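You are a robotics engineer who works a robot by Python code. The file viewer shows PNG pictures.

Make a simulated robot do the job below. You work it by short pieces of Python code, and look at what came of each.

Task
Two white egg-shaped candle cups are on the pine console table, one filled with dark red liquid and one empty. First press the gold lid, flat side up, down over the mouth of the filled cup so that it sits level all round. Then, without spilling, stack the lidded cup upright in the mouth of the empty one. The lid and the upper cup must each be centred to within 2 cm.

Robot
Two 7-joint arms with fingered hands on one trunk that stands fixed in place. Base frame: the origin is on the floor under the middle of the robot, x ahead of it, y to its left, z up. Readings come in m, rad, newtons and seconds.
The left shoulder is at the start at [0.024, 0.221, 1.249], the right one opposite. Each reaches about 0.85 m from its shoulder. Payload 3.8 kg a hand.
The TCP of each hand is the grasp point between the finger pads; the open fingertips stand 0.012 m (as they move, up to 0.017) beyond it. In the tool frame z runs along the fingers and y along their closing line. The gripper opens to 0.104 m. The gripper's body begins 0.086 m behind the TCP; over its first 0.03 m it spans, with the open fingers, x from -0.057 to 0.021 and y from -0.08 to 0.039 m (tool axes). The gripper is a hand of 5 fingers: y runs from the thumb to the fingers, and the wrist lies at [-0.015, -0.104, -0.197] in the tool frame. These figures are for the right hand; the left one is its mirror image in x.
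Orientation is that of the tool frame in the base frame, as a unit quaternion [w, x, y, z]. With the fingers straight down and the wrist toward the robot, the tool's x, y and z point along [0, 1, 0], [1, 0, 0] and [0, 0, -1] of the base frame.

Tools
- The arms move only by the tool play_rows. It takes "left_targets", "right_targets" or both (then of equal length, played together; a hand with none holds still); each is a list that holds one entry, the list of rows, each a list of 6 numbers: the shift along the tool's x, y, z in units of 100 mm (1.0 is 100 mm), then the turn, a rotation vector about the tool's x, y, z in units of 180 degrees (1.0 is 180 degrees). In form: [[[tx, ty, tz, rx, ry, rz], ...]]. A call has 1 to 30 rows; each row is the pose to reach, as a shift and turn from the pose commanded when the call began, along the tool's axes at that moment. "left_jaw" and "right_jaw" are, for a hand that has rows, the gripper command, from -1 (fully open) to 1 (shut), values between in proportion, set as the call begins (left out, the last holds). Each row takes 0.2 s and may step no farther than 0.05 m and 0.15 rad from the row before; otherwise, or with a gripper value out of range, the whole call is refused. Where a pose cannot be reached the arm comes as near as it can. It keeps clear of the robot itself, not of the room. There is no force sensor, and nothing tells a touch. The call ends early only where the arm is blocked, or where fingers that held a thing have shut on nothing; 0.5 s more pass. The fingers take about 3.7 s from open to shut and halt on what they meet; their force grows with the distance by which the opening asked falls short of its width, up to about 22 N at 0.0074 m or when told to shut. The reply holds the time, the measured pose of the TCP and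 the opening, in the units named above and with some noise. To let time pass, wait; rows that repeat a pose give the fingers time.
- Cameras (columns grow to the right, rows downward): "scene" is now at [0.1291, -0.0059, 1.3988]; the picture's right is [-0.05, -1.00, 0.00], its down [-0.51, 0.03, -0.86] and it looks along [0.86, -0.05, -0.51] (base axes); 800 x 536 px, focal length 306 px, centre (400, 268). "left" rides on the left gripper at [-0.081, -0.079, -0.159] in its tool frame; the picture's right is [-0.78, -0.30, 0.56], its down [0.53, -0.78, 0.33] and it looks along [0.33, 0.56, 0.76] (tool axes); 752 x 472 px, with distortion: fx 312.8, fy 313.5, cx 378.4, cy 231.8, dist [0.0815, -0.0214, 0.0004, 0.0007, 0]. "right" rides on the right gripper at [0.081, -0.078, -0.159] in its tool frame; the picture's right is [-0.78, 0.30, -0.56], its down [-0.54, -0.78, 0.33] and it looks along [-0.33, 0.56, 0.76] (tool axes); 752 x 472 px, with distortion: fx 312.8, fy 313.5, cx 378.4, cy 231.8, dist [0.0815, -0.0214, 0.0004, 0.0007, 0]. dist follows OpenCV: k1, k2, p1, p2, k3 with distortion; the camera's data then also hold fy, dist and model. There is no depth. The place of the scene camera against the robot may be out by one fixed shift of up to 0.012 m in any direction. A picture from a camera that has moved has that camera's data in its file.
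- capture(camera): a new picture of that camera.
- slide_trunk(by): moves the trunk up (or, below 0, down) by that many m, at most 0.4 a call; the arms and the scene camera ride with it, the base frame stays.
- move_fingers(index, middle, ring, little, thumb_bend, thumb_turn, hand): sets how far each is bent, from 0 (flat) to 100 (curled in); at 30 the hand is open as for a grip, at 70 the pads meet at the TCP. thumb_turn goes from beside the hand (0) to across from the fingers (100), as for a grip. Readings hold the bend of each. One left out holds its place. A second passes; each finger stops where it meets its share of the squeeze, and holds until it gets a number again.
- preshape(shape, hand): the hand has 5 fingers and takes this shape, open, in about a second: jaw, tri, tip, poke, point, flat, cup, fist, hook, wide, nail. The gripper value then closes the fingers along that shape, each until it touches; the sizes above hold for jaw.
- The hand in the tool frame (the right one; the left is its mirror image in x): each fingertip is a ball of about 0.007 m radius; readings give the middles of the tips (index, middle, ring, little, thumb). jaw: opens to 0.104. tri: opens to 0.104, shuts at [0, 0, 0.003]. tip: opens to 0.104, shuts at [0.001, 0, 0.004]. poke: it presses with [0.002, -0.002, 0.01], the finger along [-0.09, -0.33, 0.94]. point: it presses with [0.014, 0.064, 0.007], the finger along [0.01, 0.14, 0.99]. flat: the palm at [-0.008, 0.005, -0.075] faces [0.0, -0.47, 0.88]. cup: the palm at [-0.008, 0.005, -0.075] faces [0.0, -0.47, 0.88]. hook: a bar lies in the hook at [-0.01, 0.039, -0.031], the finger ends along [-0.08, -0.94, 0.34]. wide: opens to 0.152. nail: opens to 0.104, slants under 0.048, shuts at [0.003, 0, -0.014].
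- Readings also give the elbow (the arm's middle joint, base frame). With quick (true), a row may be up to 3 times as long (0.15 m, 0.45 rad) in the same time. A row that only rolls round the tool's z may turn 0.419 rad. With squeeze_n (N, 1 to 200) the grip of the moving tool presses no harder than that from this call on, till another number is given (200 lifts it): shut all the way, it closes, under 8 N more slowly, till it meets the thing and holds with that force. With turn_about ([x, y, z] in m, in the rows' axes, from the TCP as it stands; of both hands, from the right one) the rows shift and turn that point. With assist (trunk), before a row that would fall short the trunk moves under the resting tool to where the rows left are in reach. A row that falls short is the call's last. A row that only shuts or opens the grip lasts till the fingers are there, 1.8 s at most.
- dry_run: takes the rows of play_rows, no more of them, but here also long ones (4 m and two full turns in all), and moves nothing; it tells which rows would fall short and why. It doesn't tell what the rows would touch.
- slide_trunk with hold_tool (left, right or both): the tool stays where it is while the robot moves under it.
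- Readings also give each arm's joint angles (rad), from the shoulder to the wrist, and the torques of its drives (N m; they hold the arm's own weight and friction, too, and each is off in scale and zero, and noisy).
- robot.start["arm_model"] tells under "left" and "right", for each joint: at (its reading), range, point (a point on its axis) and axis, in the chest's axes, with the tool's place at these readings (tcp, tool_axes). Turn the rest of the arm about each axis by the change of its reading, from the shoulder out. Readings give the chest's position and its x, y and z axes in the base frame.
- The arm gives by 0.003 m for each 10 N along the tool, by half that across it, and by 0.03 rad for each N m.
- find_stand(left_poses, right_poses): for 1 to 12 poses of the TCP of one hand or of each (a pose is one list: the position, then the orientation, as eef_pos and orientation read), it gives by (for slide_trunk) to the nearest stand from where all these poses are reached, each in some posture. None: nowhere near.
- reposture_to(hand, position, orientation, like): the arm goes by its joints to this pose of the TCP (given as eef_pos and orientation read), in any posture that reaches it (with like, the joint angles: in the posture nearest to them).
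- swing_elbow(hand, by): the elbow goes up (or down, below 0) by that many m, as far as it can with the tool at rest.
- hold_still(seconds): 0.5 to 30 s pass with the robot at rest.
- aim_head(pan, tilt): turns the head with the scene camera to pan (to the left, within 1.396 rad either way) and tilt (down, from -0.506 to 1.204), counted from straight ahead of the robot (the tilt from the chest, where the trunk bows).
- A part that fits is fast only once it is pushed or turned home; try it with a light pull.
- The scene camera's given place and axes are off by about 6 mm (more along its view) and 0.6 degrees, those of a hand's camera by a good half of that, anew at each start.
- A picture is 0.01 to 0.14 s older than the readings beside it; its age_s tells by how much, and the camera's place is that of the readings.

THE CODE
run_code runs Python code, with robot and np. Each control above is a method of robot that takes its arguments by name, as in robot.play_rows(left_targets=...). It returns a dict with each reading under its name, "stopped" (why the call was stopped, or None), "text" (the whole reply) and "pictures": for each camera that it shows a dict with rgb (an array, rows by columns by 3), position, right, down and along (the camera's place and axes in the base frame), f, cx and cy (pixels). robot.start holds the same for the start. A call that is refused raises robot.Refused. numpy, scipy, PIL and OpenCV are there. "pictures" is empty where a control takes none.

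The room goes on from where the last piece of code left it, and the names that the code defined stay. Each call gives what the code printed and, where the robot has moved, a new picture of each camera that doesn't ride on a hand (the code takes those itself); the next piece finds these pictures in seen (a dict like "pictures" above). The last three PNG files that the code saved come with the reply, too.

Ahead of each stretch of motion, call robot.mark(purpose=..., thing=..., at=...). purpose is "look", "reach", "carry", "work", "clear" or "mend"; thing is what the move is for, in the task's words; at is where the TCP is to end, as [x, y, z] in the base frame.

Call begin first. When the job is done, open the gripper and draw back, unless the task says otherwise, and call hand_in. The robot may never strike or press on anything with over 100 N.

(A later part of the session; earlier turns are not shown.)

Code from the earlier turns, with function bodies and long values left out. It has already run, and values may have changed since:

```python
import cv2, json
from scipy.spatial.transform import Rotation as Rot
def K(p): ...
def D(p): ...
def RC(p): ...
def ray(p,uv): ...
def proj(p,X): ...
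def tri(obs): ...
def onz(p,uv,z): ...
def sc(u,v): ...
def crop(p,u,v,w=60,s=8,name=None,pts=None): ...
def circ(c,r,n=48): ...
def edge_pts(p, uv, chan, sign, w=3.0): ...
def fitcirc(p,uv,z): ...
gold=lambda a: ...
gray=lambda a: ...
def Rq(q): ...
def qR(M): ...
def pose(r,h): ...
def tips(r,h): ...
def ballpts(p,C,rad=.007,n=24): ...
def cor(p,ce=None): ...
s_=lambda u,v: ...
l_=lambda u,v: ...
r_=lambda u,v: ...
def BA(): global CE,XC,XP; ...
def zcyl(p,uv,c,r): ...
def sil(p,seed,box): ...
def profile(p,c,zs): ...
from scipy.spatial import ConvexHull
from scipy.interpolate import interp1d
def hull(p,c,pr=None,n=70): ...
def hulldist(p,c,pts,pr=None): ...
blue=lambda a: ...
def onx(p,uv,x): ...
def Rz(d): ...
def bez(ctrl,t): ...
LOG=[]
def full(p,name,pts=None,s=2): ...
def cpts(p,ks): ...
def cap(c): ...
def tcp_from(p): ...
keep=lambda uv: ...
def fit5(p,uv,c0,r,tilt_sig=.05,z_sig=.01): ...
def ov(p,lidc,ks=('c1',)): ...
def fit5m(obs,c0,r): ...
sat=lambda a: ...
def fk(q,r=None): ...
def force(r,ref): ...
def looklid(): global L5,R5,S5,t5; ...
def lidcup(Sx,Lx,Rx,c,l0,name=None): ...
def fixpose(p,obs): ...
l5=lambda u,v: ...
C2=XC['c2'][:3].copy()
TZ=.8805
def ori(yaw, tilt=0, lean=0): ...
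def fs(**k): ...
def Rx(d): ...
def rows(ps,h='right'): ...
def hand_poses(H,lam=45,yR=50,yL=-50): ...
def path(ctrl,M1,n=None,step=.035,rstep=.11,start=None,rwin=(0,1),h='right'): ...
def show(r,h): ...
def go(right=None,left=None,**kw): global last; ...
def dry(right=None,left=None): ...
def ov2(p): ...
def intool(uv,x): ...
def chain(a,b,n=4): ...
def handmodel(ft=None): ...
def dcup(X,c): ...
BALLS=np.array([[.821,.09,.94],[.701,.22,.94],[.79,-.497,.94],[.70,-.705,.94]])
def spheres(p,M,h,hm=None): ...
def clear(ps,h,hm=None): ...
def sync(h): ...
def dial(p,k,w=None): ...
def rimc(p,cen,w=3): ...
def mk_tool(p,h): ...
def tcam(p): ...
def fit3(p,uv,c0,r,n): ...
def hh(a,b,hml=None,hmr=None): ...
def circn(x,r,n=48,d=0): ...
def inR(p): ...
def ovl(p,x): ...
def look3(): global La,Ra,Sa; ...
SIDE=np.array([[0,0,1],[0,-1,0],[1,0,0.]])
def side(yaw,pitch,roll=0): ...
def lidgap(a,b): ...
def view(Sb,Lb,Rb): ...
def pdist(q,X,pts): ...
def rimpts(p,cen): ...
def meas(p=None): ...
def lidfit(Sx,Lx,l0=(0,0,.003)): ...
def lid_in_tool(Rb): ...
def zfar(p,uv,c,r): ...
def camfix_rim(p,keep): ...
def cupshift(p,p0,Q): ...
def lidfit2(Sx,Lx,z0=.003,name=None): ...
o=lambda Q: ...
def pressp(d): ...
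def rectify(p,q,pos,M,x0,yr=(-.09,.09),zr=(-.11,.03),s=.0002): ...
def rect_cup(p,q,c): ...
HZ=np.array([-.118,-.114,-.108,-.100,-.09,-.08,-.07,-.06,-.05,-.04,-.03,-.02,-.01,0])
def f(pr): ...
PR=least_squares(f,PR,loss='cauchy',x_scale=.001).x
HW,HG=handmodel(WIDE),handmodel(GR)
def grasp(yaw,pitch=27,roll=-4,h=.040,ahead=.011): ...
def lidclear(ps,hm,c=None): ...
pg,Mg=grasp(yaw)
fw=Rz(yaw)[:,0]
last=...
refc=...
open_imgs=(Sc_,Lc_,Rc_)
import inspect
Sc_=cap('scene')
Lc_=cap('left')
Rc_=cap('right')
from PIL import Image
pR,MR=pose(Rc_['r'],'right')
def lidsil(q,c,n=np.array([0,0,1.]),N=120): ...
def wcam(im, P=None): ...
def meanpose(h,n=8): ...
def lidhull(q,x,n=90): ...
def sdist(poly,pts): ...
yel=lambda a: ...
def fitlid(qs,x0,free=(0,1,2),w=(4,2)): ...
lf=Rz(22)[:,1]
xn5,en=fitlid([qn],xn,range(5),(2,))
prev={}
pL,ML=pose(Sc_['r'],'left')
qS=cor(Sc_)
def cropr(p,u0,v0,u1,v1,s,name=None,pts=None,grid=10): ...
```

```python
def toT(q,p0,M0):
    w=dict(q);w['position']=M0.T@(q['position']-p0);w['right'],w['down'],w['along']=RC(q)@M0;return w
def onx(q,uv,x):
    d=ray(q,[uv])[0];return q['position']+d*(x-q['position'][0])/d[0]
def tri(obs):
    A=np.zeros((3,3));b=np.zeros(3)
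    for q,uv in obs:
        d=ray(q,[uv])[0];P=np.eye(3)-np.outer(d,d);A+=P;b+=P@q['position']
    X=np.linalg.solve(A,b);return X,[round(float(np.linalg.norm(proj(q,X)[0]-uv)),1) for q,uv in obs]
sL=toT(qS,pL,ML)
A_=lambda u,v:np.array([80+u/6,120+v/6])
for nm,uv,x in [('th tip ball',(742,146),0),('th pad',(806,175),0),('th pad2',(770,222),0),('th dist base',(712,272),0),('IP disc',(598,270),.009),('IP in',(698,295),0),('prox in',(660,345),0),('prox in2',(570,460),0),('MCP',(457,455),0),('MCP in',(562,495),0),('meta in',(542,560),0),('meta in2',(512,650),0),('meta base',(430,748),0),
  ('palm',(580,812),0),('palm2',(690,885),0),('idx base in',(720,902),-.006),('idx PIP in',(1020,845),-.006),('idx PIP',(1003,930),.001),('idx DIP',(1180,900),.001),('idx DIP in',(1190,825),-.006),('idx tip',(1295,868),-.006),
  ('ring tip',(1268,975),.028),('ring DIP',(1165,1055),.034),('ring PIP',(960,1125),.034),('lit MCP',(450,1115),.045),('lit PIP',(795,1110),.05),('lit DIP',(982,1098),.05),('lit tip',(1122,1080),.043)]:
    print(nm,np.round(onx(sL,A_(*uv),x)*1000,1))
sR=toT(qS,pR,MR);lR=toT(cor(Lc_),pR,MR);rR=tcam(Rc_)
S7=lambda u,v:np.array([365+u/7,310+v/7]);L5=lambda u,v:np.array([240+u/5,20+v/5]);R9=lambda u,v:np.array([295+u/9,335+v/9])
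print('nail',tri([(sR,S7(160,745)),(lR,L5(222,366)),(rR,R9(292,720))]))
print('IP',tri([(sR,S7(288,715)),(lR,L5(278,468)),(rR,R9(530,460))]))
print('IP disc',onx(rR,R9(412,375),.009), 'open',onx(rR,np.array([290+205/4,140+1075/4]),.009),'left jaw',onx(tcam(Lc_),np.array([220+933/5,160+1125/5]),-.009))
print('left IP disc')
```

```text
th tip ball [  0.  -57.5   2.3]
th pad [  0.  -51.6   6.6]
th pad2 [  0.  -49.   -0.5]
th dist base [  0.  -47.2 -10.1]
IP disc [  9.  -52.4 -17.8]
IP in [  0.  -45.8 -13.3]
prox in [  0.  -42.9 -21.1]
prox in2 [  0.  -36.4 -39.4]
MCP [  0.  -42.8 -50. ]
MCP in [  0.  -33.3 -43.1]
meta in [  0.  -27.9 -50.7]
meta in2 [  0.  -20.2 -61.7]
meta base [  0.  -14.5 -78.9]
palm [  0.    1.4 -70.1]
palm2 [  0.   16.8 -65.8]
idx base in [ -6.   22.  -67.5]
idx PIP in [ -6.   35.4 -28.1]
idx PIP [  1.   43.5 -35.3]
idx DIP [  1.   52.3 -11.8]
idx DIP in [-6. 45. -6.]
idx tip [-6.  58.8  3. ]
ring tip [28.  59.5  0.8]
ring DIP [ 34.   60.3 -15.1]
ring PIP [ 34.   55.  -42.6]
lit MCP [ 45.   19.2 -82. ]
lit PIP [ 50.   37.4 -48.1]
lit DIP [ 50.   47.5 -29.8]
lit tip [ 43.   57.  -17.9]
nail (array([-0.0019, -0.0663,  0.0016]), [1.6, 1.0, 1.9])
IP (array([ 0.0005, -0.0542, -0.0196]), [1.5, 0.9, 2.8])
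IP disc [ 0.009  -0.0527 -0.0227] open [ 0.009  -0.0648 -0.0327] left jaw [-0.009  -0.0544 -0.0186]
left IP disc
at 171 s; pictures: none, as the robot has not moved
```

```python
INH=[]
def inhand(x0=None,show_=True):
    global xn5,Rc_
    Rc_=cap('right');q=wcam(Rc_,(pg,Mg))
    x,e=fitlid([q],xn5 if x0 is None else x0,(0,1,2),w=(6,4));x,e=fitlid([q],x,range(5),(3,2))
    xn5=x;n=np.array([x[3],x[4],1.]);b=x[:3]-n*.073
    print('t',Rc_['r']['time'],'lid ahead/left/up %.1f %.1f %.1f'%((x[:3]-pg)@fw*1e3,(x[:3]-pg)@lf*1e3,(x[2]-pg[2])*1e3),'tilt fwd/left %.2f %.2f'%(np.degrees(n@fw),np.degrees(n@lf)),'belly %.1f %.1f'%((b-pg)@fw*1e3,(b-pg)@lf*1e3),'err %.2f'%e)
    INH.append((x,Rc_))
    if show_:crop(q,290,280,160,3,'r.png',np.vstack([lidhull(q,x),proj(q,circn(x,.0445,80)),hullt(q,x)]))
    return x
def hullt(q,x,n=70):
    uv=np.vstack([proj(q,circn(x,r,72,h-.002)) for h,r in zip(HZ,PR)])
    h=uv[ConvexHull(uv).vertices];h=np.vstack([h,h[:1]]);s=np.r_[0,np.cumsum(np.linalg.norm(np.diff(h,axis=0),axis=1))]
    return interp1d(s,h,axis=0)(np.linspace(0,s[-1],n,endpoint=False))
_=inhand(show_=False)
robot.mark(purpose='carry',thing='lidded cup',at=list(pg+[0,0,.003]))
r=go(right=[(pg+[0,0,z],Mg) for z in (.0003,.0008,.0013,.002,.003)],right_jaw=0.05)
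print(r['right_bend'],r['right_fingertips'],force(r,refc))
_=inhand()
```

```text
t 171.5 lid ahead/left/up 17.3 3.2 79.2 tilt fwd/left 0.02 -0.14 belly 17.3 3.4 err 0.28
right t 172.7 stopped None pos [ 0.6216 -0.1869  0.9224] err mm [-1.7 -0.4 -1.1] rot [-0.0005  0.0002 -0.0022] open 0.0922 
 bend [33.0, 41.0, 42.0, 43.0, 33.0, 99.0] q [1.494, 0.967, -0.942, 2.339, 0.265, -1.691, 2.471] 
 tq [11.36, 2.28, 6.55, 1.33, -1.23, 0.83, 0.01] elbow [0.2919, -0.4473, 0.8852] chest [0.0837, -0.0004, 0.968]
[33.0, 41.0, 42.0, 43.0, 33.0, 99.0] [[0.0066, 0.0545, 0.0035], [-0.0118, 0.0448, 0.0047], [-0.0272, 0.0426, 0.0005], [-0.0422, 0.0447, -0.0127], [-0.0009, -0.0557, 0.0014]] [1.2463 0.8057 0.3873]
t 172.7 lid ahead/left/up 17.3 2.7 78.9 tilt fwd/left 0.01 -0.09 belly 17.3 2.8 err 0.30
at 173 s; pictures: scene, r.png
```

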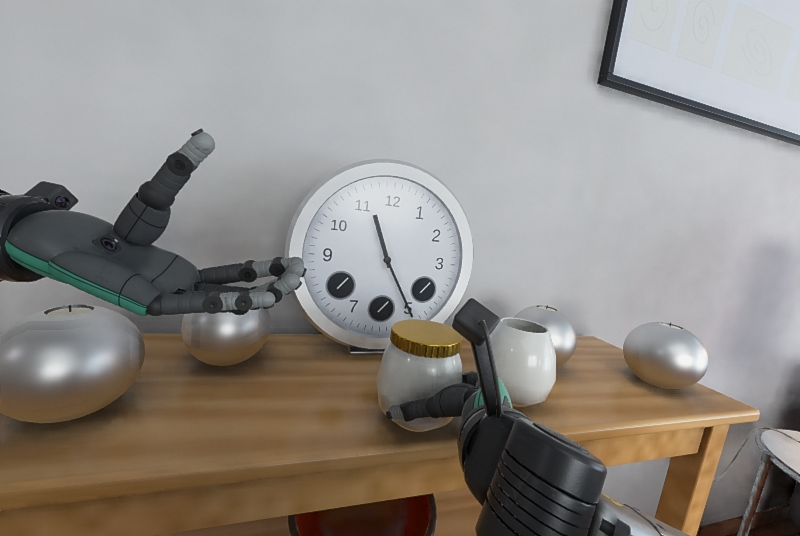

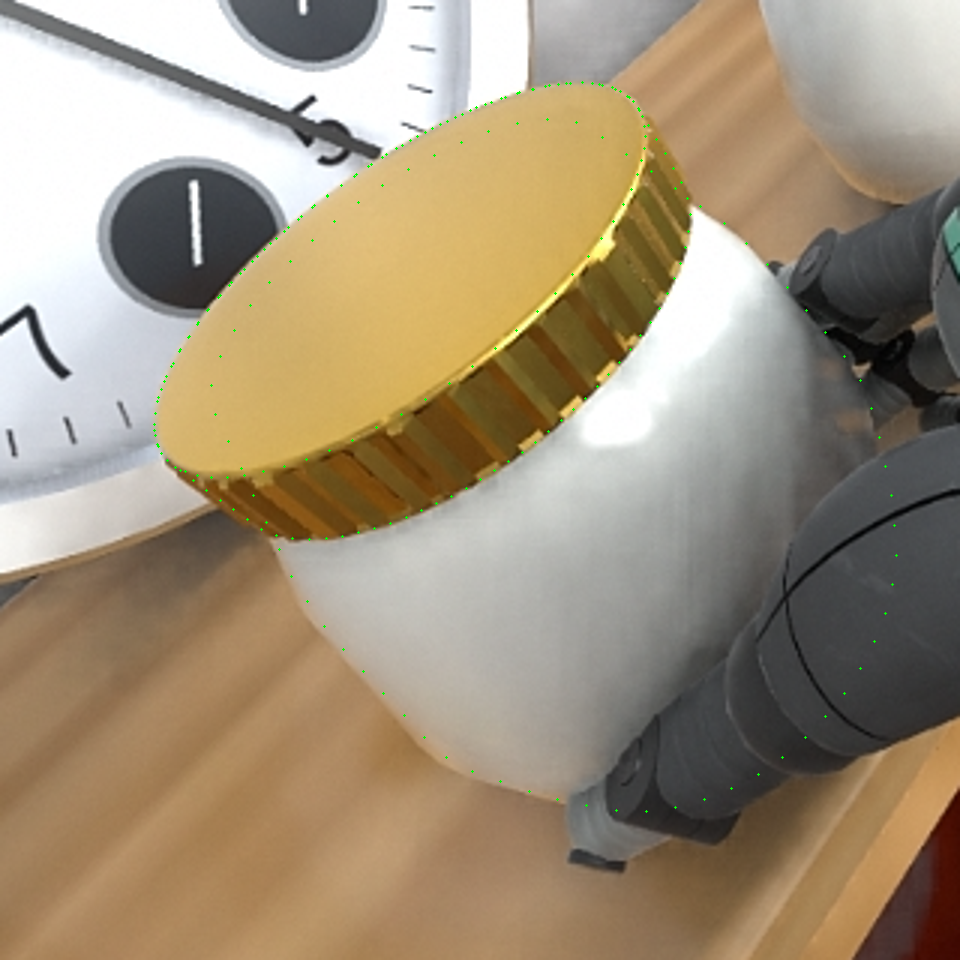

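```python
robot.mark(purpose='carry',thing='lidded cup',at=list(pg+[0,0,.009]))
r=go(right=[(pg+[0,0,z],Mg) for z in (.0045,.006,.0075,.009)])
print(r['right_bend'],r['right_fingertips'],force(r,refc))
_=inhand()
Sc_=cap('scene');Lc_=cap('left')
Image.fromarray(np.hstack([crop(Sc_,425,380,70,6),crop(Lc_,345,85,84,5)])).save('a.png')
```

```text
right t 173.9 stopped None pos [ 0.6251 -0.1869  0.9269] err mm [ 1.8 -0.4 -2.6] rot [ 0.0022  0.0007 -0.0028] open 0.0962 
 bend [33.0, 41.0, 42.0, 43.0, 33.0, 99.0] q [1.503, 0.96, -0.934, 2.328, 0.276, -1.696, 2.461] 
 tq [15.06, 1.95, 9.5, 1.7, -2.73, 0.9, 0.22] elbow [0.2944, -0.4484, 0.8819] chest [0.0841, -0.0013, 0.9691]
[33.0, 41.0, 42.0, 43.0, 33.0, 99.0] [[0.0055, 0.0533, 0.0047], [-0.0136, 0.0454, 0.004], [-0.0272, 0.0426, 0.0005], [-0.0422, 0.0447, -0.0127], [-0.0018, -0.0573, 0.0015]] [-0.0119 -0.9338  7.2384]
t 173.9 lid ahead/left/up 21.2 3.6 76.6 tilt fwd/left 3.03 0.18 belly 17.4 3.3 err 0.16
at 174 s; pictures: scene, r.png, a.png
```

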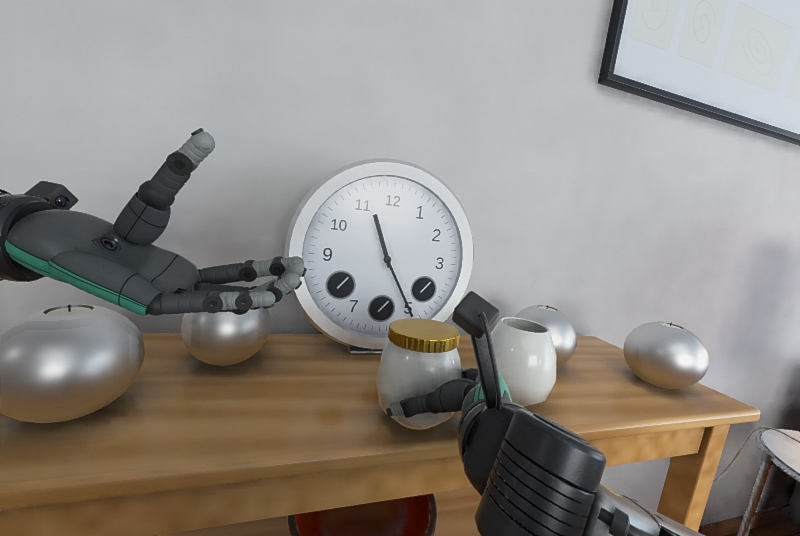

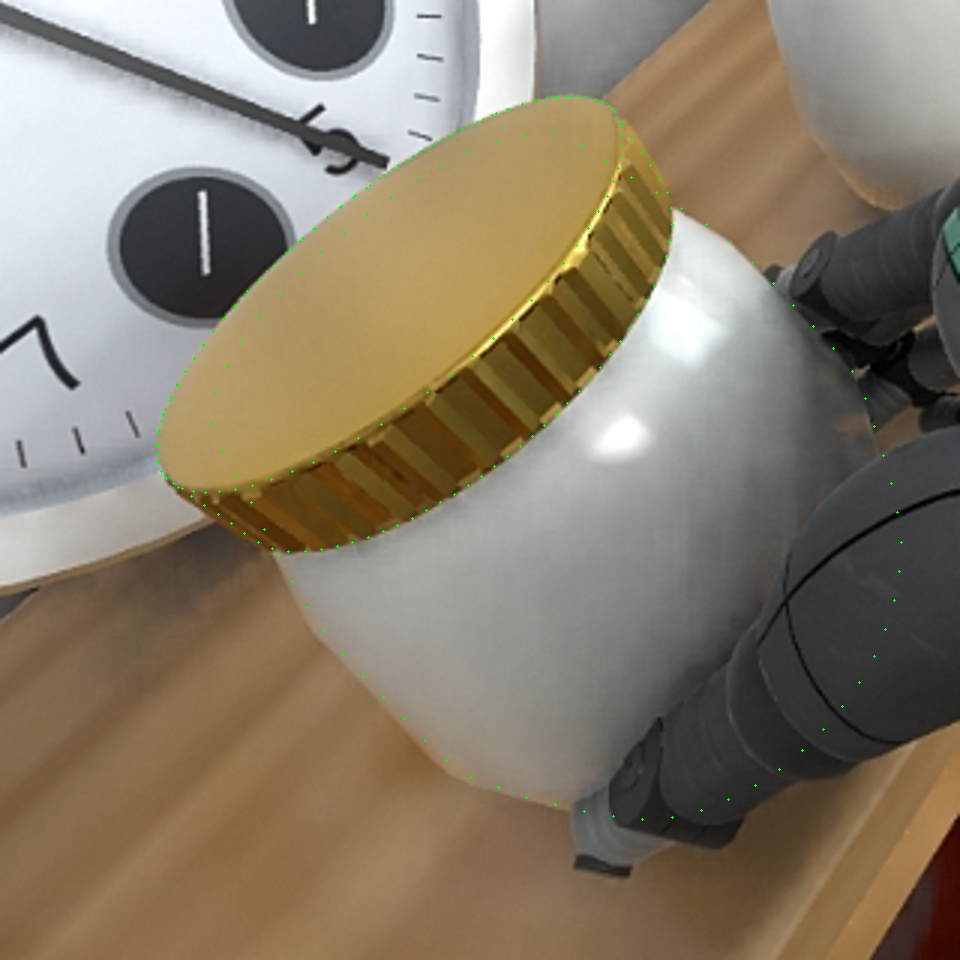

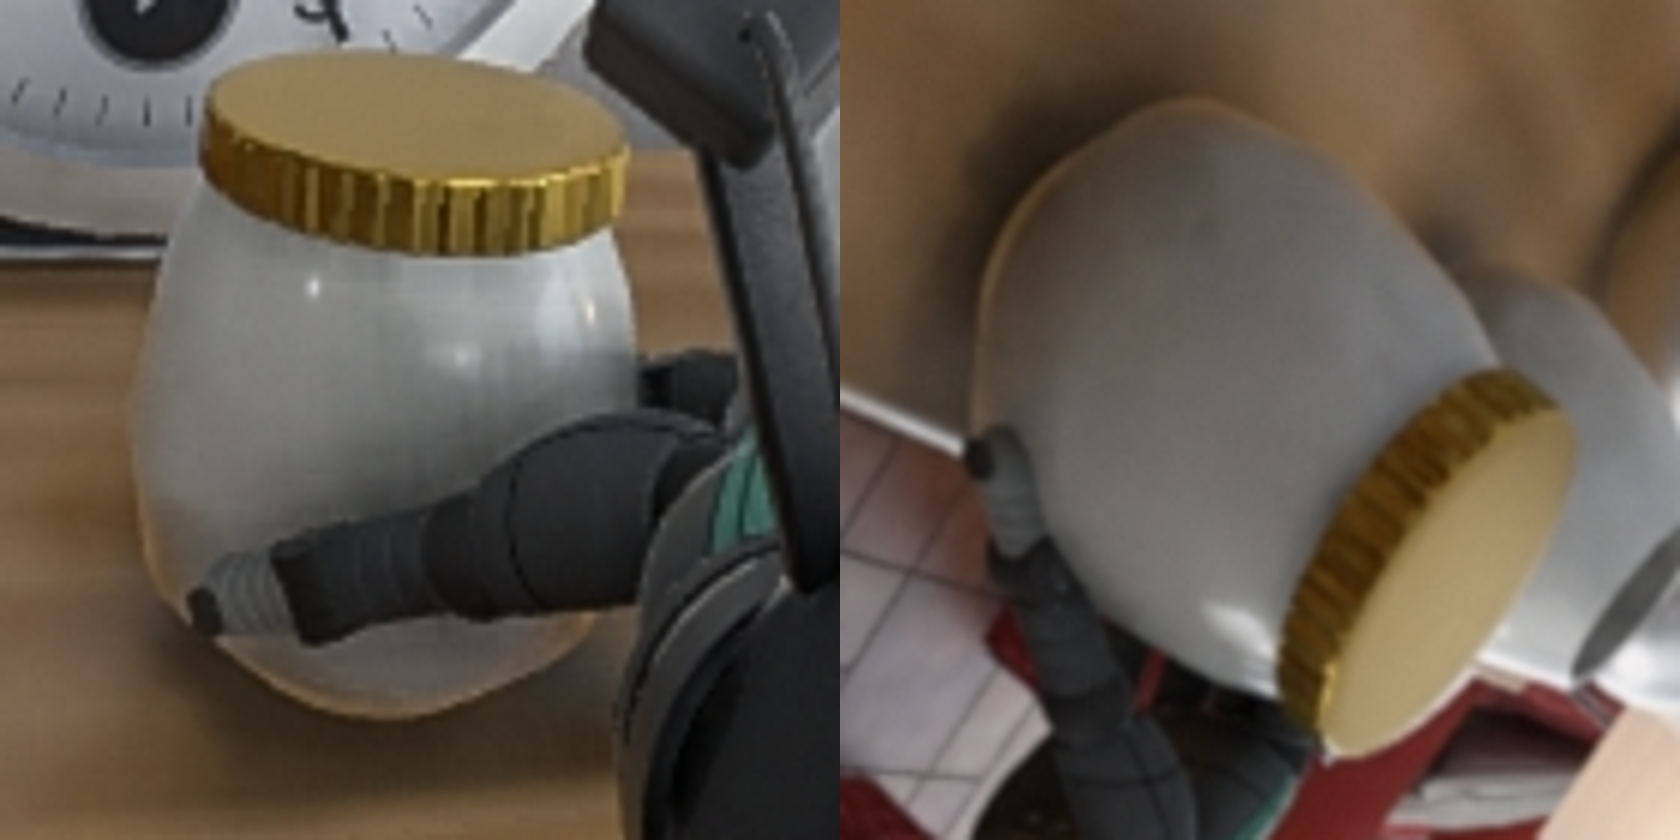

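```python
robot.mark(purpose='carry',thing='lidded cup',at=list(pg+[0,0,.013]))
r=go(right=[(pg+[0,0,z],Mg) for z in (.0103,.0117,.013)])
print(r['right_bend'],r['right_fingertips'],force(r,refc))
_=inhand()
Sc_=cap('scene');Lc_=cap('left')
Image.fromarray(np.hstack([crop(Sc_,425,380,70,6),crop(Lc_,345,85,84,5)])).save('a.png')
```

```text
right t 174.6 stopped None pos [ 0.6249 -0.187   0.9308] err mm [ 1.6 -0.5 -2.7] rot [-0.0041  0.004  -0.0016] open 0.0918 
 bend [33.0, 41.0, 42.0, 43.0, 32.0, 99.0] q [1.513, 0.951, -0.929, 2.321, 0.284, -1.702, 2.449] 
 tq [15.81, 1.5, 10.47, 1.82, -3.08, 1.24, 0.39] elbow [0.2975, -0.444, 0.8843] chest [0.0843, -0.0014, 0.9691]
[33.0, 41.0, 42.0, 43.0, 32.0, 99.0] [[0.0055, 0.0533, 0.0047], [-0.0136, 0.0454, 0.004], [-0.0272, 0.0426, 0.0005], [-0.0422, 0.0447, -0.0127], [-0.0028, -0.0563, 0.0025]] [ 0.9019 -0.3245  9.3139]
t 174.6 lid ahead/left/up 27.5 3.3 73.8 tilt fwd/left 6.35 0.44 belly 19.4 2.7 err 0.33
at 175 s; pictures: scene, r.png, a.png
```

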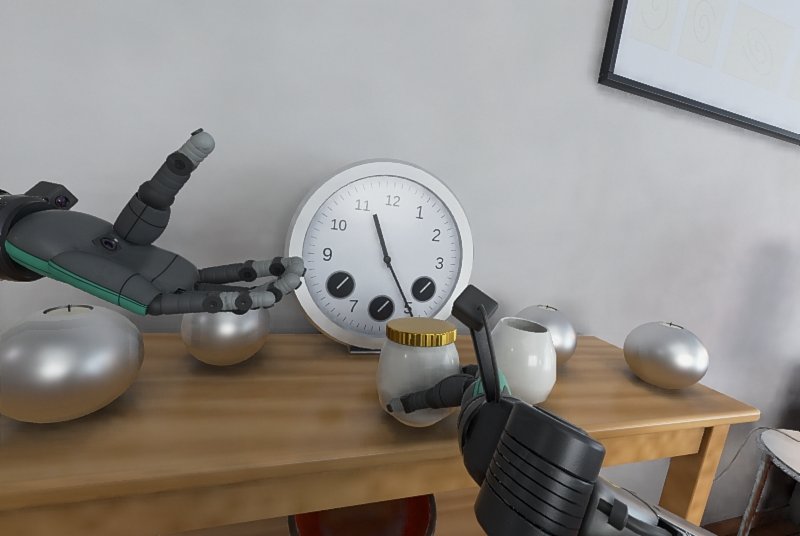

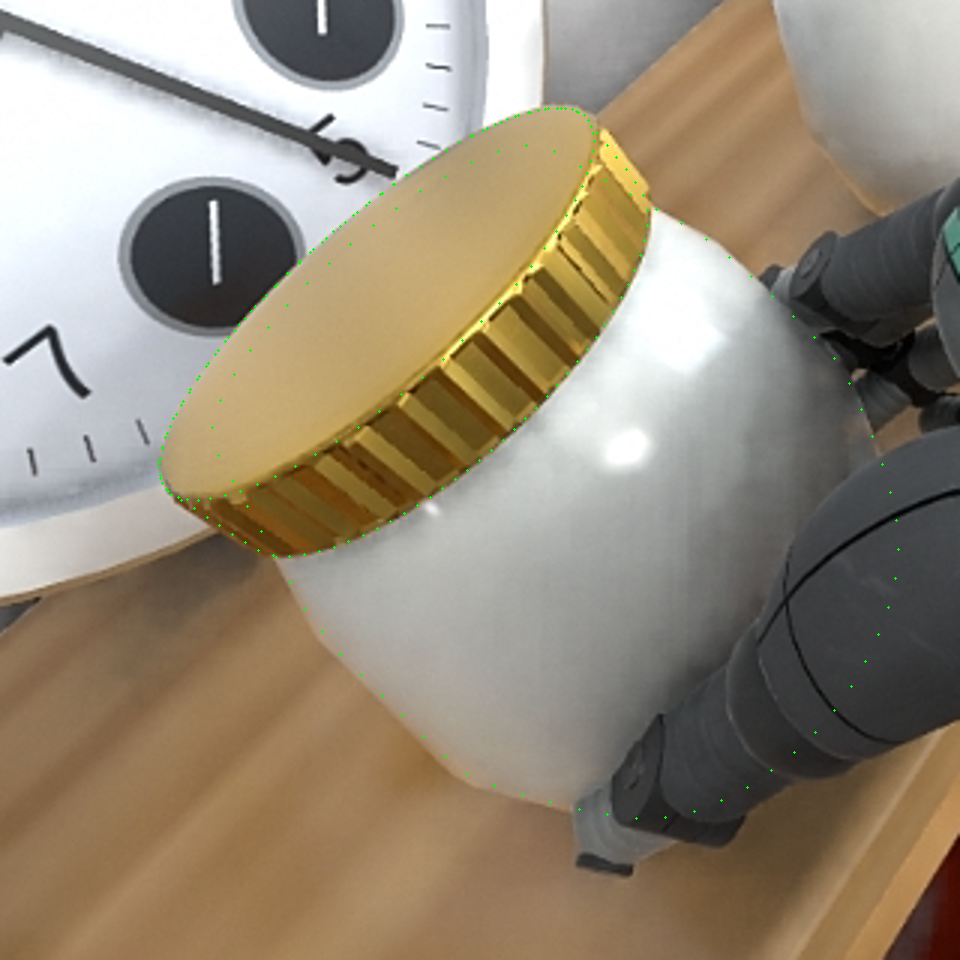

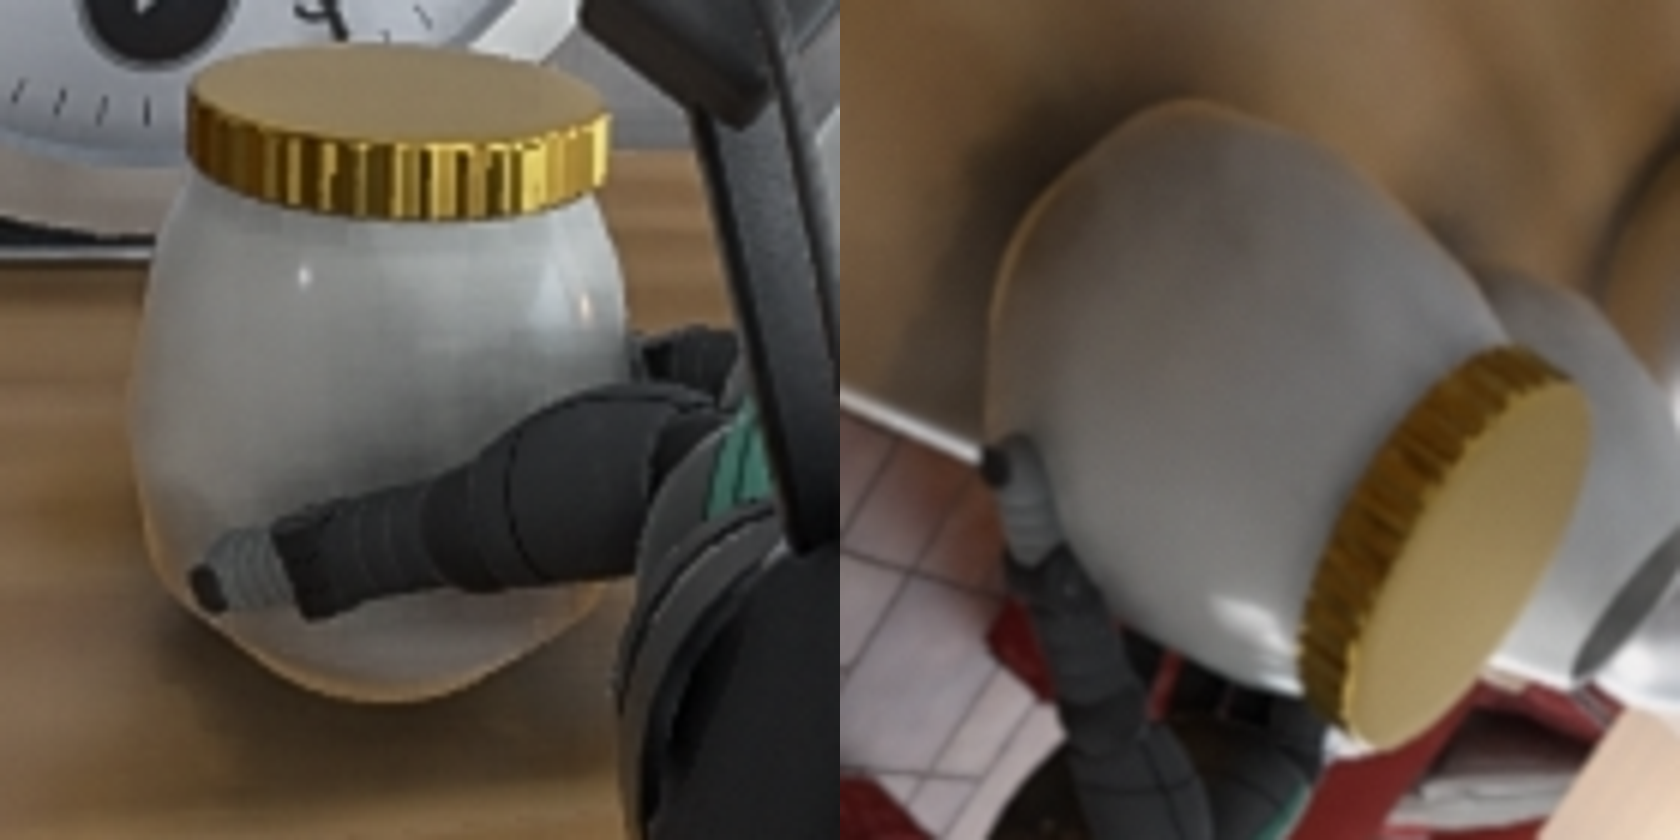

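```python
robot.mark(purpose='mend',thing='lidded cup',at=list(pg+[0,0,.003]))
r=go(right=[(pg+[0,0,z],Mg) for z in (.011,.009,.007,.005,.003)])
print(r['right_bend'],r['right_fingertips'],force(r,refc))
_=inhand(INH[1][0]+np.r_[fw*.002,0,0])
Sc_=cap('scene');Lc_=cap('left')
Image.fromarray(np.hstack([crop(Sc_,425,380,70,6),crop(Lc_,345,85,84,5)])).save('a.png')
print(BALLS);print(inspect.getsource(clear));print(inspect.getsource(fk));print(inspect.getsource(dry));print(SIDE)
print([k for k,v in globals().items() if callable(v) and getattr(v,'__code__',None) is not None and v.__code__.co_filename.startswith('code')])
print(robot.start['arm_model'])
```

```text
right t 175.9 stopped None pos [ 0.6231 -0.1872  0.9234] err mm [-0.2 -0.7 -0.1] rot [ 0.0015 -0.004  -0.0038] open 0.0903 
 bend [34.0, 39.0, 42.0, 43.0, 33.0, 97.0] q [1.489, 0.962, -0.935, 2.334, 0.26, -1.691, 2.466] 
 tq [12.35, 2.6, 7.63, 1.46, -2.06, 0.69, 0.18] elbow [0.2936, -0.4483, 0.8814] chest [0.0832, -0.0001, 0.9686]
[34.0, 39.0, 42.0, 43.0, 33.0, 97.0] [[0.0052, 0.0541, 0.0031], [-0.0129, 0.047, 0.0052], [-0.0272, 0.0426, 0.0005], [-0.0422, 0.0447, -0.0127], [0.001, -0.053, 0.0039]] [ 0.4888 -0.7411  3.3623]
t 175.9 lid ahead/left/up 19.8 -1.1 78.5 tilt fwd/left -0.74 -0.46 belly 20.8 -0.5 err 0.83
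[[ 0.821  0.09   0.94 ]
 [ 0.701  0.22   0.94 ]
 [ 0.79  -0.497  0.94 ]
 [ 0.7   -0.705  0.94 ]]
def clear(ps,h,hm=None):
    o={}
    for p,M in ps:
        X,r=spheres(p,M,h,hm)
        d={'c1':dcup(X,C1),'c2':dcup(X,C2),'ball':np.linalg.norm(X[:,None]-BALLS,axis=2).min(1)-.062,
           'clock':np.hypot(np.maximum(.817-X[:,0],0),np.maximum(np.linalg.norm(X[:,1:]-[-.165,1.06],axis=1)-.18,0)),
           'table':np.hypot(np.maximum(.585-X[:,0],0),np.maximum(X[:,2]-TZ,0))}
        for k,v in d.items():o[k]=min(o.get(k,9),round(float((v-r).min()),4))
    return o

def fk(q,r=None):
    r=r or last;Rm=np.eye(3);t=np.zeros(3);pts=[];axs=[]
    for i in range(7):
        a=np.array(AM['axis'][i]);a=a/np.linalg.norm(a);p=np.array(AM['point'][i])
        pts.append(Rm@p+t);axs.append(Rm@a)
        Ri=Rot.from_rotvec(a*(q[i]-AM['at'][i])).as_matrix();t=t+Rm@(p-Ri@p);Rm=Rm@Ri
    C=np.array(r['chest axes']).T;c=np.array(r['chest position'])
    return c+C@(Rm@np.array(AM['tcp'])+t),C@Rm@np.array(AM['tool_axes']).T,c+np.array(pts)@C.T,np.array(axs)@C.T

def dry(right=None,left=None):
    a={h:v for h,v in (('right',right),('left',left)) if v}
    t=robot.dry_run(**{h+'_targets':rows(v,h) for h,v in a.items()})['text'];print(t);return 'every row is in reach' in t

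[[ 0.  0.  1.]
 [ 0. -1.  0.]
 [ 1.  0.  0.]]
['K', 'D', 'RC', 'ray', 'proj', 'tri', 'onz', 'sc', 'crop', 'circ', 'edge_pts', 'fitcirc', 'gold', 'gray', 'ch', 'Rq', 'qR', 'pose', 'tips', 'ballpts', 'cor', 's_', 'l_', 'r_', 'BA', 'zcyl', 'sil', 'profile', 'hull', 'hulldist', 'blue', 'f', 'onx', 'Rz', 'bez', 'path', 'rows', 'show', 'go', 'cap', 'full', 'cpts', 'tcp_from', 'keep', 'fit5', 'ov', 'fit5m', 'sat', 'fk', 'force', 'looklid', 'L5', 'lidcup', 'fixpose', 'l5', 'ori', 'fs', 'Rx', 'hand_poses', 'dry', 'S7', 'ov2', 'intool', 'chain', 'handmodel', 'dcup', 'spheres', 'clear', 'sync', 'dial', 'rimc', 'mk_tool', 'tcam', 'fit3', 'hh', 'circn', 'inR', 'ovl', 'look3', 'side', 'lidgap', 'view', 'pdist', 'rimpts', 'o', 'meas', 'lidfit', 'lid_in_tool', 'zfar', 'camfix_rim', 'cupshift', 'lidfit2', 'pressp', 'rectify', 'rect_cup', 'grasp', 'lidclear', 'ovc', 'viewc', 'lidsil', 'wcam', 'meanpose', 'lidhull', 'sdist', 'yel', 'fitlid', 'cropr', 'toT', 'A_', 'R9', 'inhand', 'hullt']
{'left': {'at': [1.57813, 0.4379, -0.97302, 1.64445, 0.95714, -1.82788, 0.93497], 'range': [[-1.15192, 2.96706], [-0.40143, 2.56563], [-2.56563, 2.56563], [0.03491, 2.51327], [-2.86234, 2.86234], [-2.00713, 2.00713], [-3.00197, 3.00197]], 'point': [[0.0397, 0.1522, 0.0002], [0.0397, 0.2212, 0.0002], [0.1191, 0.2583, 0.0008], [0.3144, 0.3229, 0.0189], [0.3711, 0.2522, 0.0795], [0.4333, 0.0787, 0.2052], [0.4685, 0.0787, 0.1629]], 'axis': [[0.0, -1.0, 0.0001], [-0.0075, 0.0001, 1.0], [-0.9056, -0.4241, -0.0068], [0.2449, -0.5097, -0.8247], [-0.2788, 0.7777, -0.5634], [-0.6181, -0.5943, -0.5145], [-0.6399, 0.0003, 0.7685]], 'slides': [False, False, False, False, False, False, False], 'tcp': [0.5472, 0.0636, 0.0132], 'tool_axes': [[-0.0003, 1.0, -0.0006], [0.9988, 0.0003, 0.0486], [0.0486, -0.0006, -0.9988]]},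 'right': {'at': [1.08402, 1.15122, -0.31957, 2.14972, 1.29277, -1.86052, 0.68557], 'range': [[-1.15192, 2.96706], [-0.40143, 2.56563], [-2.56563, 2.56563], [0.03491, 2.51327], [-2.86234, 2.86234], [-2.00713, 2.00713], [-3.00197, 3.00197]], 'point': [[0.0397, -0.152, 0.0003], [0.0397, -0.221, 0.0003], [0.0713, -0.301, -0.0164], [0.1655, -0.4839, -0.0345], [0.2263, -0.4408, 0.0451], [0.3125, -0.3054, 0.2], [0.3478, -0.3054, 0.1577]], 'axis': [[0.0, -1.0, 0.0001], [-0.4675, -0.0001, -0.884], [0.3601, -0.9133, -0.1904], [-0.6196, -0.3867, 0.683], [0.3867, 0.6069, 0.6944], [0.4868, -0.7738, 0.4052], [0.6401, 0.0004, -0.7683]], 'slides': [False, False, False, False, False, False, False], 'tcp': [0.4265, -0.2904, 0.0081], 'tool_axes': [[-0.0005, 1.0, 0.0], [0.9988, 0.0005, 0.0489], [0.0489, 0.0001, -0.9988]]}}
at 176 s; pictures: scene, r.png, a.png
```

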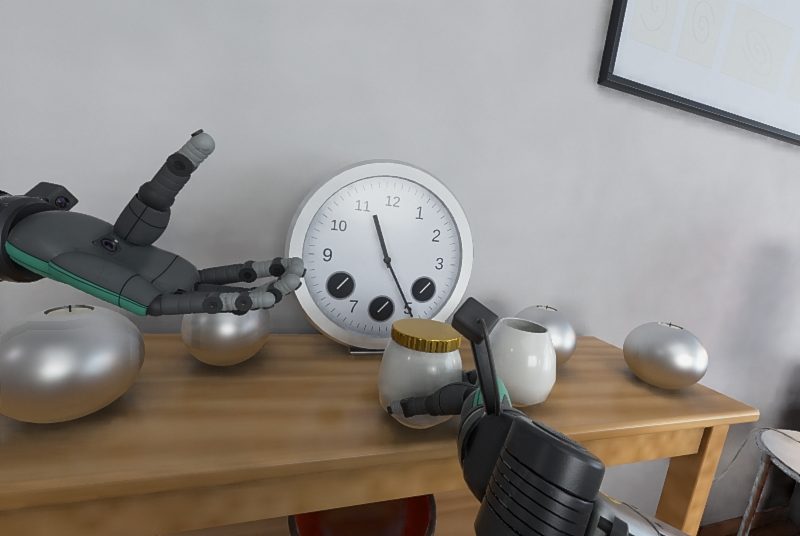

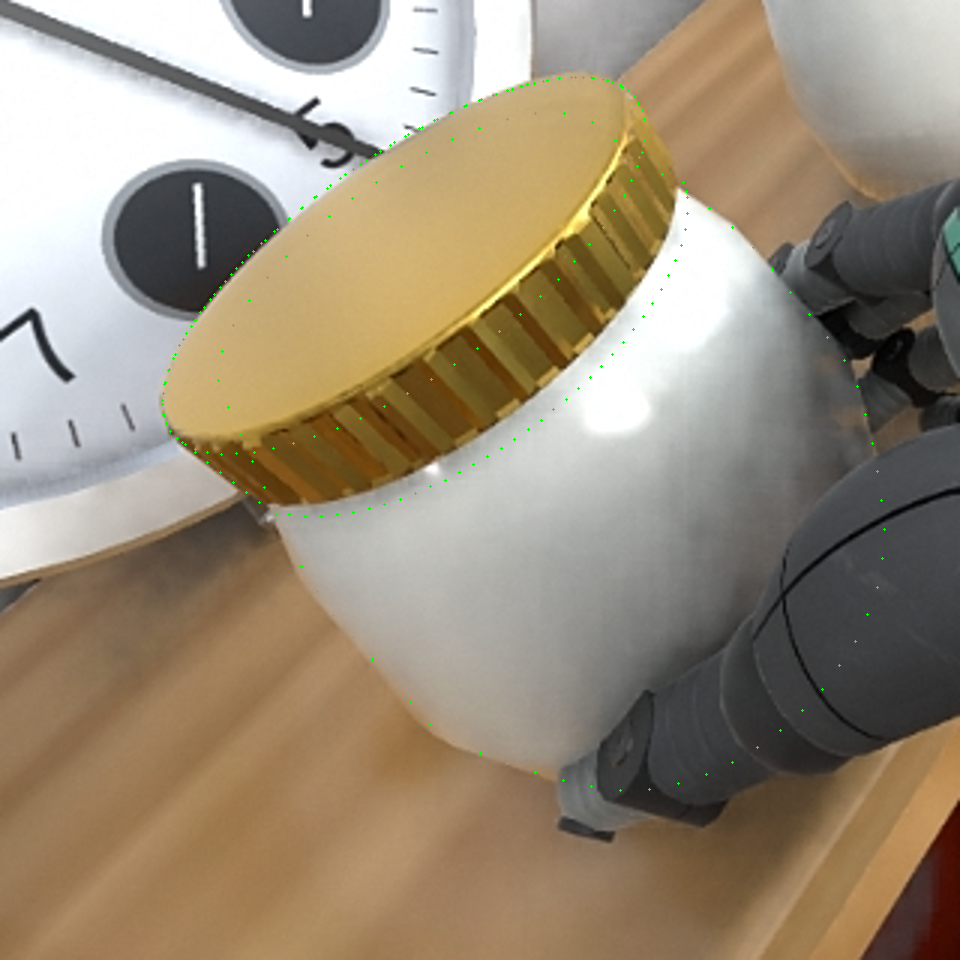

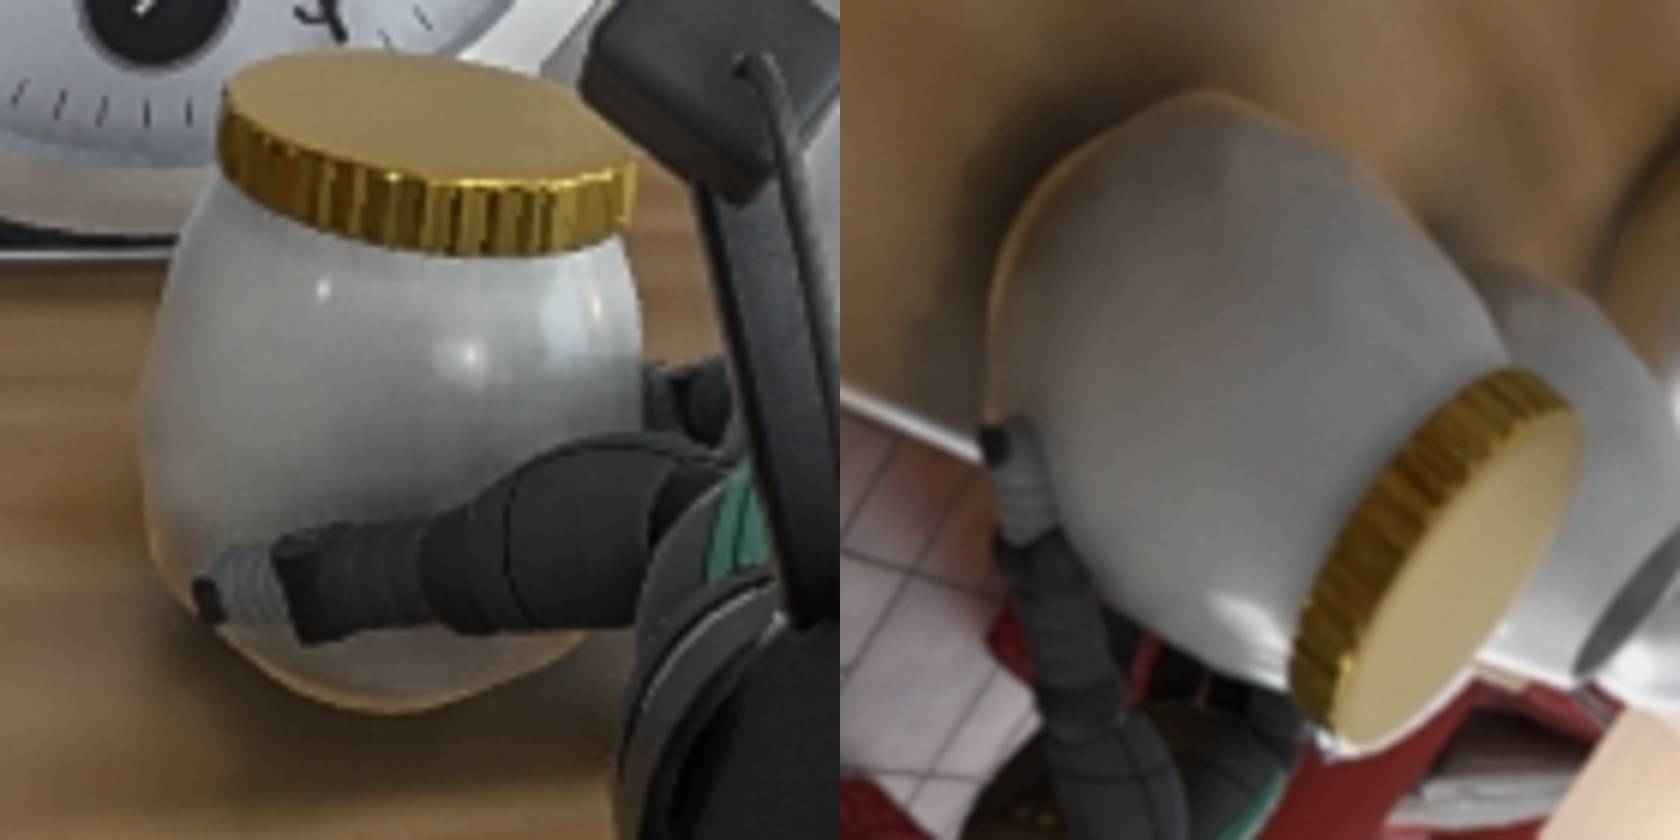

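```python
x=inhand(np.r_[pg+fw*.024+[0,0,.078],0,0]);print(x)
AMS=robot.start['arm_model']
def fkh(q,h,r=None):
    A=AMS[h];r=r or last;Rm=np.eye(3);t=np.zeros(3);pts=[];axs=[]
    for i in range(7):
        a=np.array(A['axis'][i]);a=a/np.linalg.norm(a);p=np.array(A['point'][i])
        pts.append(Rm@p+t);axs.append(Rm@a)
        Ri=cv2.Rodrigues(a*(q[i]-A['at'][i]))[0];t=t+Rm@(p-Ri@p);Rm=Rm@Ri
    C=np.array(r['chest axes']).T;c=np.array(r['chest position'])
    return c+C@(Rm@np.array(A['tcp'])+t),C@Rm@np.array(A['tool_axes']).T,c+np.array(pts)@C.T,np.array(axs)@C.T
def ik(p,M,h,q0,it=60,center=.0):
    rg=np.array(AMS[h]['range']);q=np.array(q0,float)
    for _ in range(it):
        P,R_,pts,axs=fkh(q,h);e=np.r_[p-P,.2*Rot.from_matrix(M@R_.T).as_rotvec()]
        J=np.vstack([np.cross(axs,P-pts).T,.2*axs.T]);Ji=J.T@np.linalg.inv(J@J.T+1e-5*np.eye(6))
        g=np.exp(-(q-rg[:,0])/.2)-np.exp(-(rg[:,1]-q)/.2)
        dq=Ji@e+center*(np.eye(7)-Ji@J)@g;dq*=min(1,.3/abs(dq).max());q=np.clip(q+dq,rg[:,0]+.02,rg[:,1]-.02)
        if abs(dq).max()<1e-4:break
    return q,np.linalg.norm(e),np.minimum(q-rg[:,0],rg[:,1]-q).min(),pts
SIDEL=np.array([[0,0,1.],[0,1,0],[-1,0,0]])
def sideh(h,yaw,pitch,roll=-4):
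    return side(yaw,pitch,roll) if h=='right' else Rz(yaw)@Rot.from_euler('y',pitch,degrees=True).as_matrix()@Rx(-roll)@SIDEL
def gp(h,foot,yaw,pitch=27,roll=-4,hh_=.040,ahead=.017):
    return np.array(foot)+[0,0,hh_]-ahead*Rz(yaw)[:,0],sideh(h,yaw,pitch,roll)
F1=np.r_[x[:2]+[-.0002,-.0005],TZ];F2=np.r_[C2[:2],C2[2]-.003];print(F1,F2)
for h,yaws in (('right',(40,55,70,85)),('left',(-85,-100,-110,-120,-130))):
    for pit in (12,20,27):
        for yw in yaws:
            s=''
            for F in (F1,F2+[0,0,.015]):
                q,e,m,pts=ik(*gp(h,F,yw,pit),h,last[h+'_joint angles'],center=.3)
                s+=' | e%.3f m%.2f q%s el%s'%(e,m,np.round(q,1),np.round(pts[3],2))
            print(h,pit,yw,s)
```

```text
t 175.9 lid ahead/left/up 22.0 -2.0 79.3 tilt fwd/left 2.12 -1.43 belly 19.3 -0.2 err 0.21
[ 0.6445 -0.1801  0.9998  0.0436 -0.0093]
[ 0.6443 -0.1806  0.8805] [ 0.6695 -0.3501  0.9963]
right 12 40  | e0.000 m0.16 q[ 0.8  1.  -0.4  2.4  0.1 -1.   2.4] el[ 0.21 -0.47  0.82] | e0.000 m0.52 q[ 1.4  1.6 -0.6  2.   1.  -0.6  2.1] el[ 0.14 -0.51  0.97]
right 12 55  | e0.000 m0.28 q[ 0.9  1.3 -0.5  2.2  0.4 -0.5  2.4] el[ 0.18 -0.5   0.89] | e0.000 m0.73 q[ 1.3  1.5 -0.6  1.8  1.8 -0.5  1.3] el[ 0.16 -0.51  0.96]
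right 12 70  | e0.000 m0.47 q[ 1.5  1.4 -1.1  2.   1.4 -0.1  1.6] el[ 0.19 -0.51  0.93] | e0.000 m0.71 q[ 1.4  1.3 -0.5  1.5  2.1 -0.8  0.7] el[ 0.2  -0.5   0.93]
right 12 85  | e0.000 m0.67 q[ 1.1  1.2 -0.5  1.8  2.2 -0.6  0.5] el[ 0.22 -0.49  0.87] | e0.000 m0.71 q[ 1.5  1.1 -0.4  1.1  2.2 -1.2  0.5] el[ 0.27 -0.47  0.91]
right 20 40  | e0.000 m0.17 q[ 1.1  1.2 -0.6  2.3  0.3 -1.1  2.4] el[ 0.22 -0.49  0.87] | e0.000 m0.57 q[ 1.4  1.5 -0.6  1.9  1.1 -0.8  1.9] el[ 0.16 -0.51  0.96]
right 20 55  | e0.000 m0.28 q[ 1.2  1.4 -0.8  2.2  0.6 -0.6  2.2] el[ 0.19 -0.5   0.92] | e0.000 m0.77 q[ 1.4  1.5 -0.6  1.7  1.6 -0.7  1.3] el[ 0.17 -0.51  0.95]
right 20 70  | e0.000 m0.47 q[ 1.4  1.4 -0.9  2.   1.4 -0.4  1.5] el[ 0.19 -0.5   0.93] | e0.000 m0.87 q[ 1.5  1.3 -0.5  1.5  2.  -0.9  0.8] el[ 0.22 -0.5   0.93]
right 20 85  | e0.000 m0.72 q[ 1.3  1.2 -0.7  1.8  2.1 -0.6  0.6] el[ 0.22 -0.49  0.9 ] | e0.000 m0.74 q[ 1.7  1.1 -0.5  1.1  2.1 -1.3  0.5] el[ 0.28 -0.47  0.93]
right 27 40  | e0.000 m0.20 q[ 1.3  1.2 -0.7  2.3  0.5 -1.2  2.3] el[ 0.23 -0.48  0.89] | e0.000 m0.61 q[ 1.5  1.4 -0.6  1.9  1.1 -1.   1.7] el[ 0.19 -0.51  0.95]
right 27 55  | e0.000 m0.30 q[ 1.4  1.3 -0.8  2.2  0.8 -0.8  2. ] el[ 0.2  -0.5   0.92] | e0.000 m0.81 q[ 1.5  1.4 -0.6  1.7  1.6 -0.9  1.2] el[ 0.19 -0.5   0.95]
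right 27 70  | e0.000 m0.48 q[ 1.4  1.4 -0.9  2.   1.4 -0.5  1.4] el[ 0.2  -0.5   0.93] | e0.000 m0.96 q[ 1.6  1.2 -0.6  1.4  1.9 -1.   0.8] el[ 0.23 -0.49  0.94]
right 27 85  | e0.000 m0.72 q[ 1.4  1.2 -0.8  1.8  2.  -0.7  0.7] el[ 0.23 -0.49  0.91] | e0.000 m0.68 q[ 1.8  1.1 -0.6  1.1  2.  -1.3  0.4] el[ 0.28 -0.47  0.95]
left 12 -85  | e0.000 m0.75 q[ 1.5  0.4 -1.   1.7  0.5 -0.6  2. ] el[0.38 0.3  0.83] | e0.000 m0.22 q[ 2.1 -0.2 -1.4  1.   0.8 -0.5  2.2] el[0.4  0.14 1.  ]
left 12 -100  | e0.000 m0.73 q[ 1.5  0.3 -1.   1.5  1.3 -0.5  1.1] el[0.38 0.29 0.84] | e0.000 m0.14 q[ 2.1 -0.3 -1.3  0.7  1.9 -0.4  1. ] el[0.39 0.12 1.  ]
left 12 -110  | e0.000 m0.63 q[ 1.5  0.2 -0.9  1.3  1.7 -0.7  0.6] el[0.39 0.26 0.84] | e0.016 m0.02 q[ 2.1 -0.4 -0.8  0.1  2.1 -0.7  0.3] el[0.38 0.09 0.99]
left 12 -120  | e0.000 m0.52 q[ 1.6  0.1 -0.8  1.   2.  -0.9  0.3] el[0.4  0.23 0.86] | e0.107 m0.09 q[ 2.  -0.3 -0.7  0.4  1.9 -0.9  0.3] el[0.38 0.1  1.01]
left 12 -130  | e0.000 m0.36 q[ 1.7 -0.  -0.8  0.6  2.1 -1.2  0.1] el[0.41 0.19 0.9 ] | e0.111 m0.10 q[ 1.9 -0.3 -0.7  0.4  1.9 -1.   0.2] el[0.38 0.1  1.  ]
left 20 -85  | e0.000 m0.77 q[ 1.6  0.4 -1.1  1.7  0.6 -0.7  1.9] el[0.39 0.3  0.86] | e0.000 m0.18 q[ 2.2 -0.2 -1.5  0.9  1.1 -0.5  1.9] el[0.39 0.13 1.03]
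left 20 -100  | e0.000 m0.73 q[ 1.6  0.3 -1.   1.5  1.3 -0.6  1.2] el[0.39 0.29 0.86] | e0.000 m0.08 q[ 2.2 -0.3 -1.4  0.5  2.  -0.5  0.9] el[0.38 0.1  1.02]
left 20 -110  | e0.000 m0.64 q[ 1.6  0.2 -0.9  1.3  1.7 -0.7  0.7] el[0.39 0.27 0.86] | e0.123 m0.04 q[ 2.1 -0.4 -0.9  0.4  1.8 -0.8  0.5] el[0.37 0.09 1.03]
left 20 -120  | e0.000 m0.53 q[ 1.6  0.1 -0.9  1.1  1.9 -0.9  0.4] el[0.4  0.24 0.88] | e0.111 m0.10 q[ 2.  -0.3 -0.8  0.4  1.8 -0.9  0.3] el[0.38 0.09 1.02]
left 20 -130  | e0.000 m0.38 q[ 1.8 -0.  -0.9  0.7  2.1 -1.2  0.1] el[0.41 0.19 0.91] | e0.117 m0.11 q[ 2.  -0.3 -0.7  0.4  1.9 -1.1  0.2] el[0.38 0.1  1.01]
left 27 -85  | e0.000 m0.76 q[ 1.7  0.4 -1.2  1.7  0.7 -0.8  1.8] el[0.4  0.3  0.89] | e0.000 m0.12 q[ 2.3 -0.3 -1.5  0.8  1.3 -0.6  1.7] el[0.38 0.11 1.04]
left 27 -100  | e0.000 m0.72 q[ 1.7  0.3 -1.1  1.5  1.3 -0.7  1.2] el[0.4  0.29 0.88] | e0.036 m0.02 q[ 2.3 -0.4 -1.4  0.3  2.  -0.7  0.8] el[0.37 0.09 1.03]
left 27 -110  | e0.000 m0.65 q[ 1.7  0.2 -1.   1.3  1.6 -0.8  0.8] el[0.4  0.27 0.88] | e0.127 m0.08 q[ 2.1 -0.3 -1.   0.4  1.8 -0.8  0.6] el[0.37 0.09 1.04]
left 27 -120  | e0.000 m0.54 q[ 1.7  0.1 -0.9  1.1  1.8 -0.9  0.4] el[0.41 0.24 0.89] | e0.117 m0.11 q[ 2.1 -0.3 -0.8  0.4  1.8 -1.   0.4] el[0.37 0.09 1.03]
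left 27 -130  | e0.000 m0.39 q[ 1.8 -0.  -0.9  0.7  2.  -1.2  0.1] el[0.41 0.19 0.93] | e0.085 m0.02 q[ 2.1 -0.4 -0.9  0.2  2.  -1.   0.2] el[0.39 0.12 0.98]
at 176 s; pictures: r.png
```

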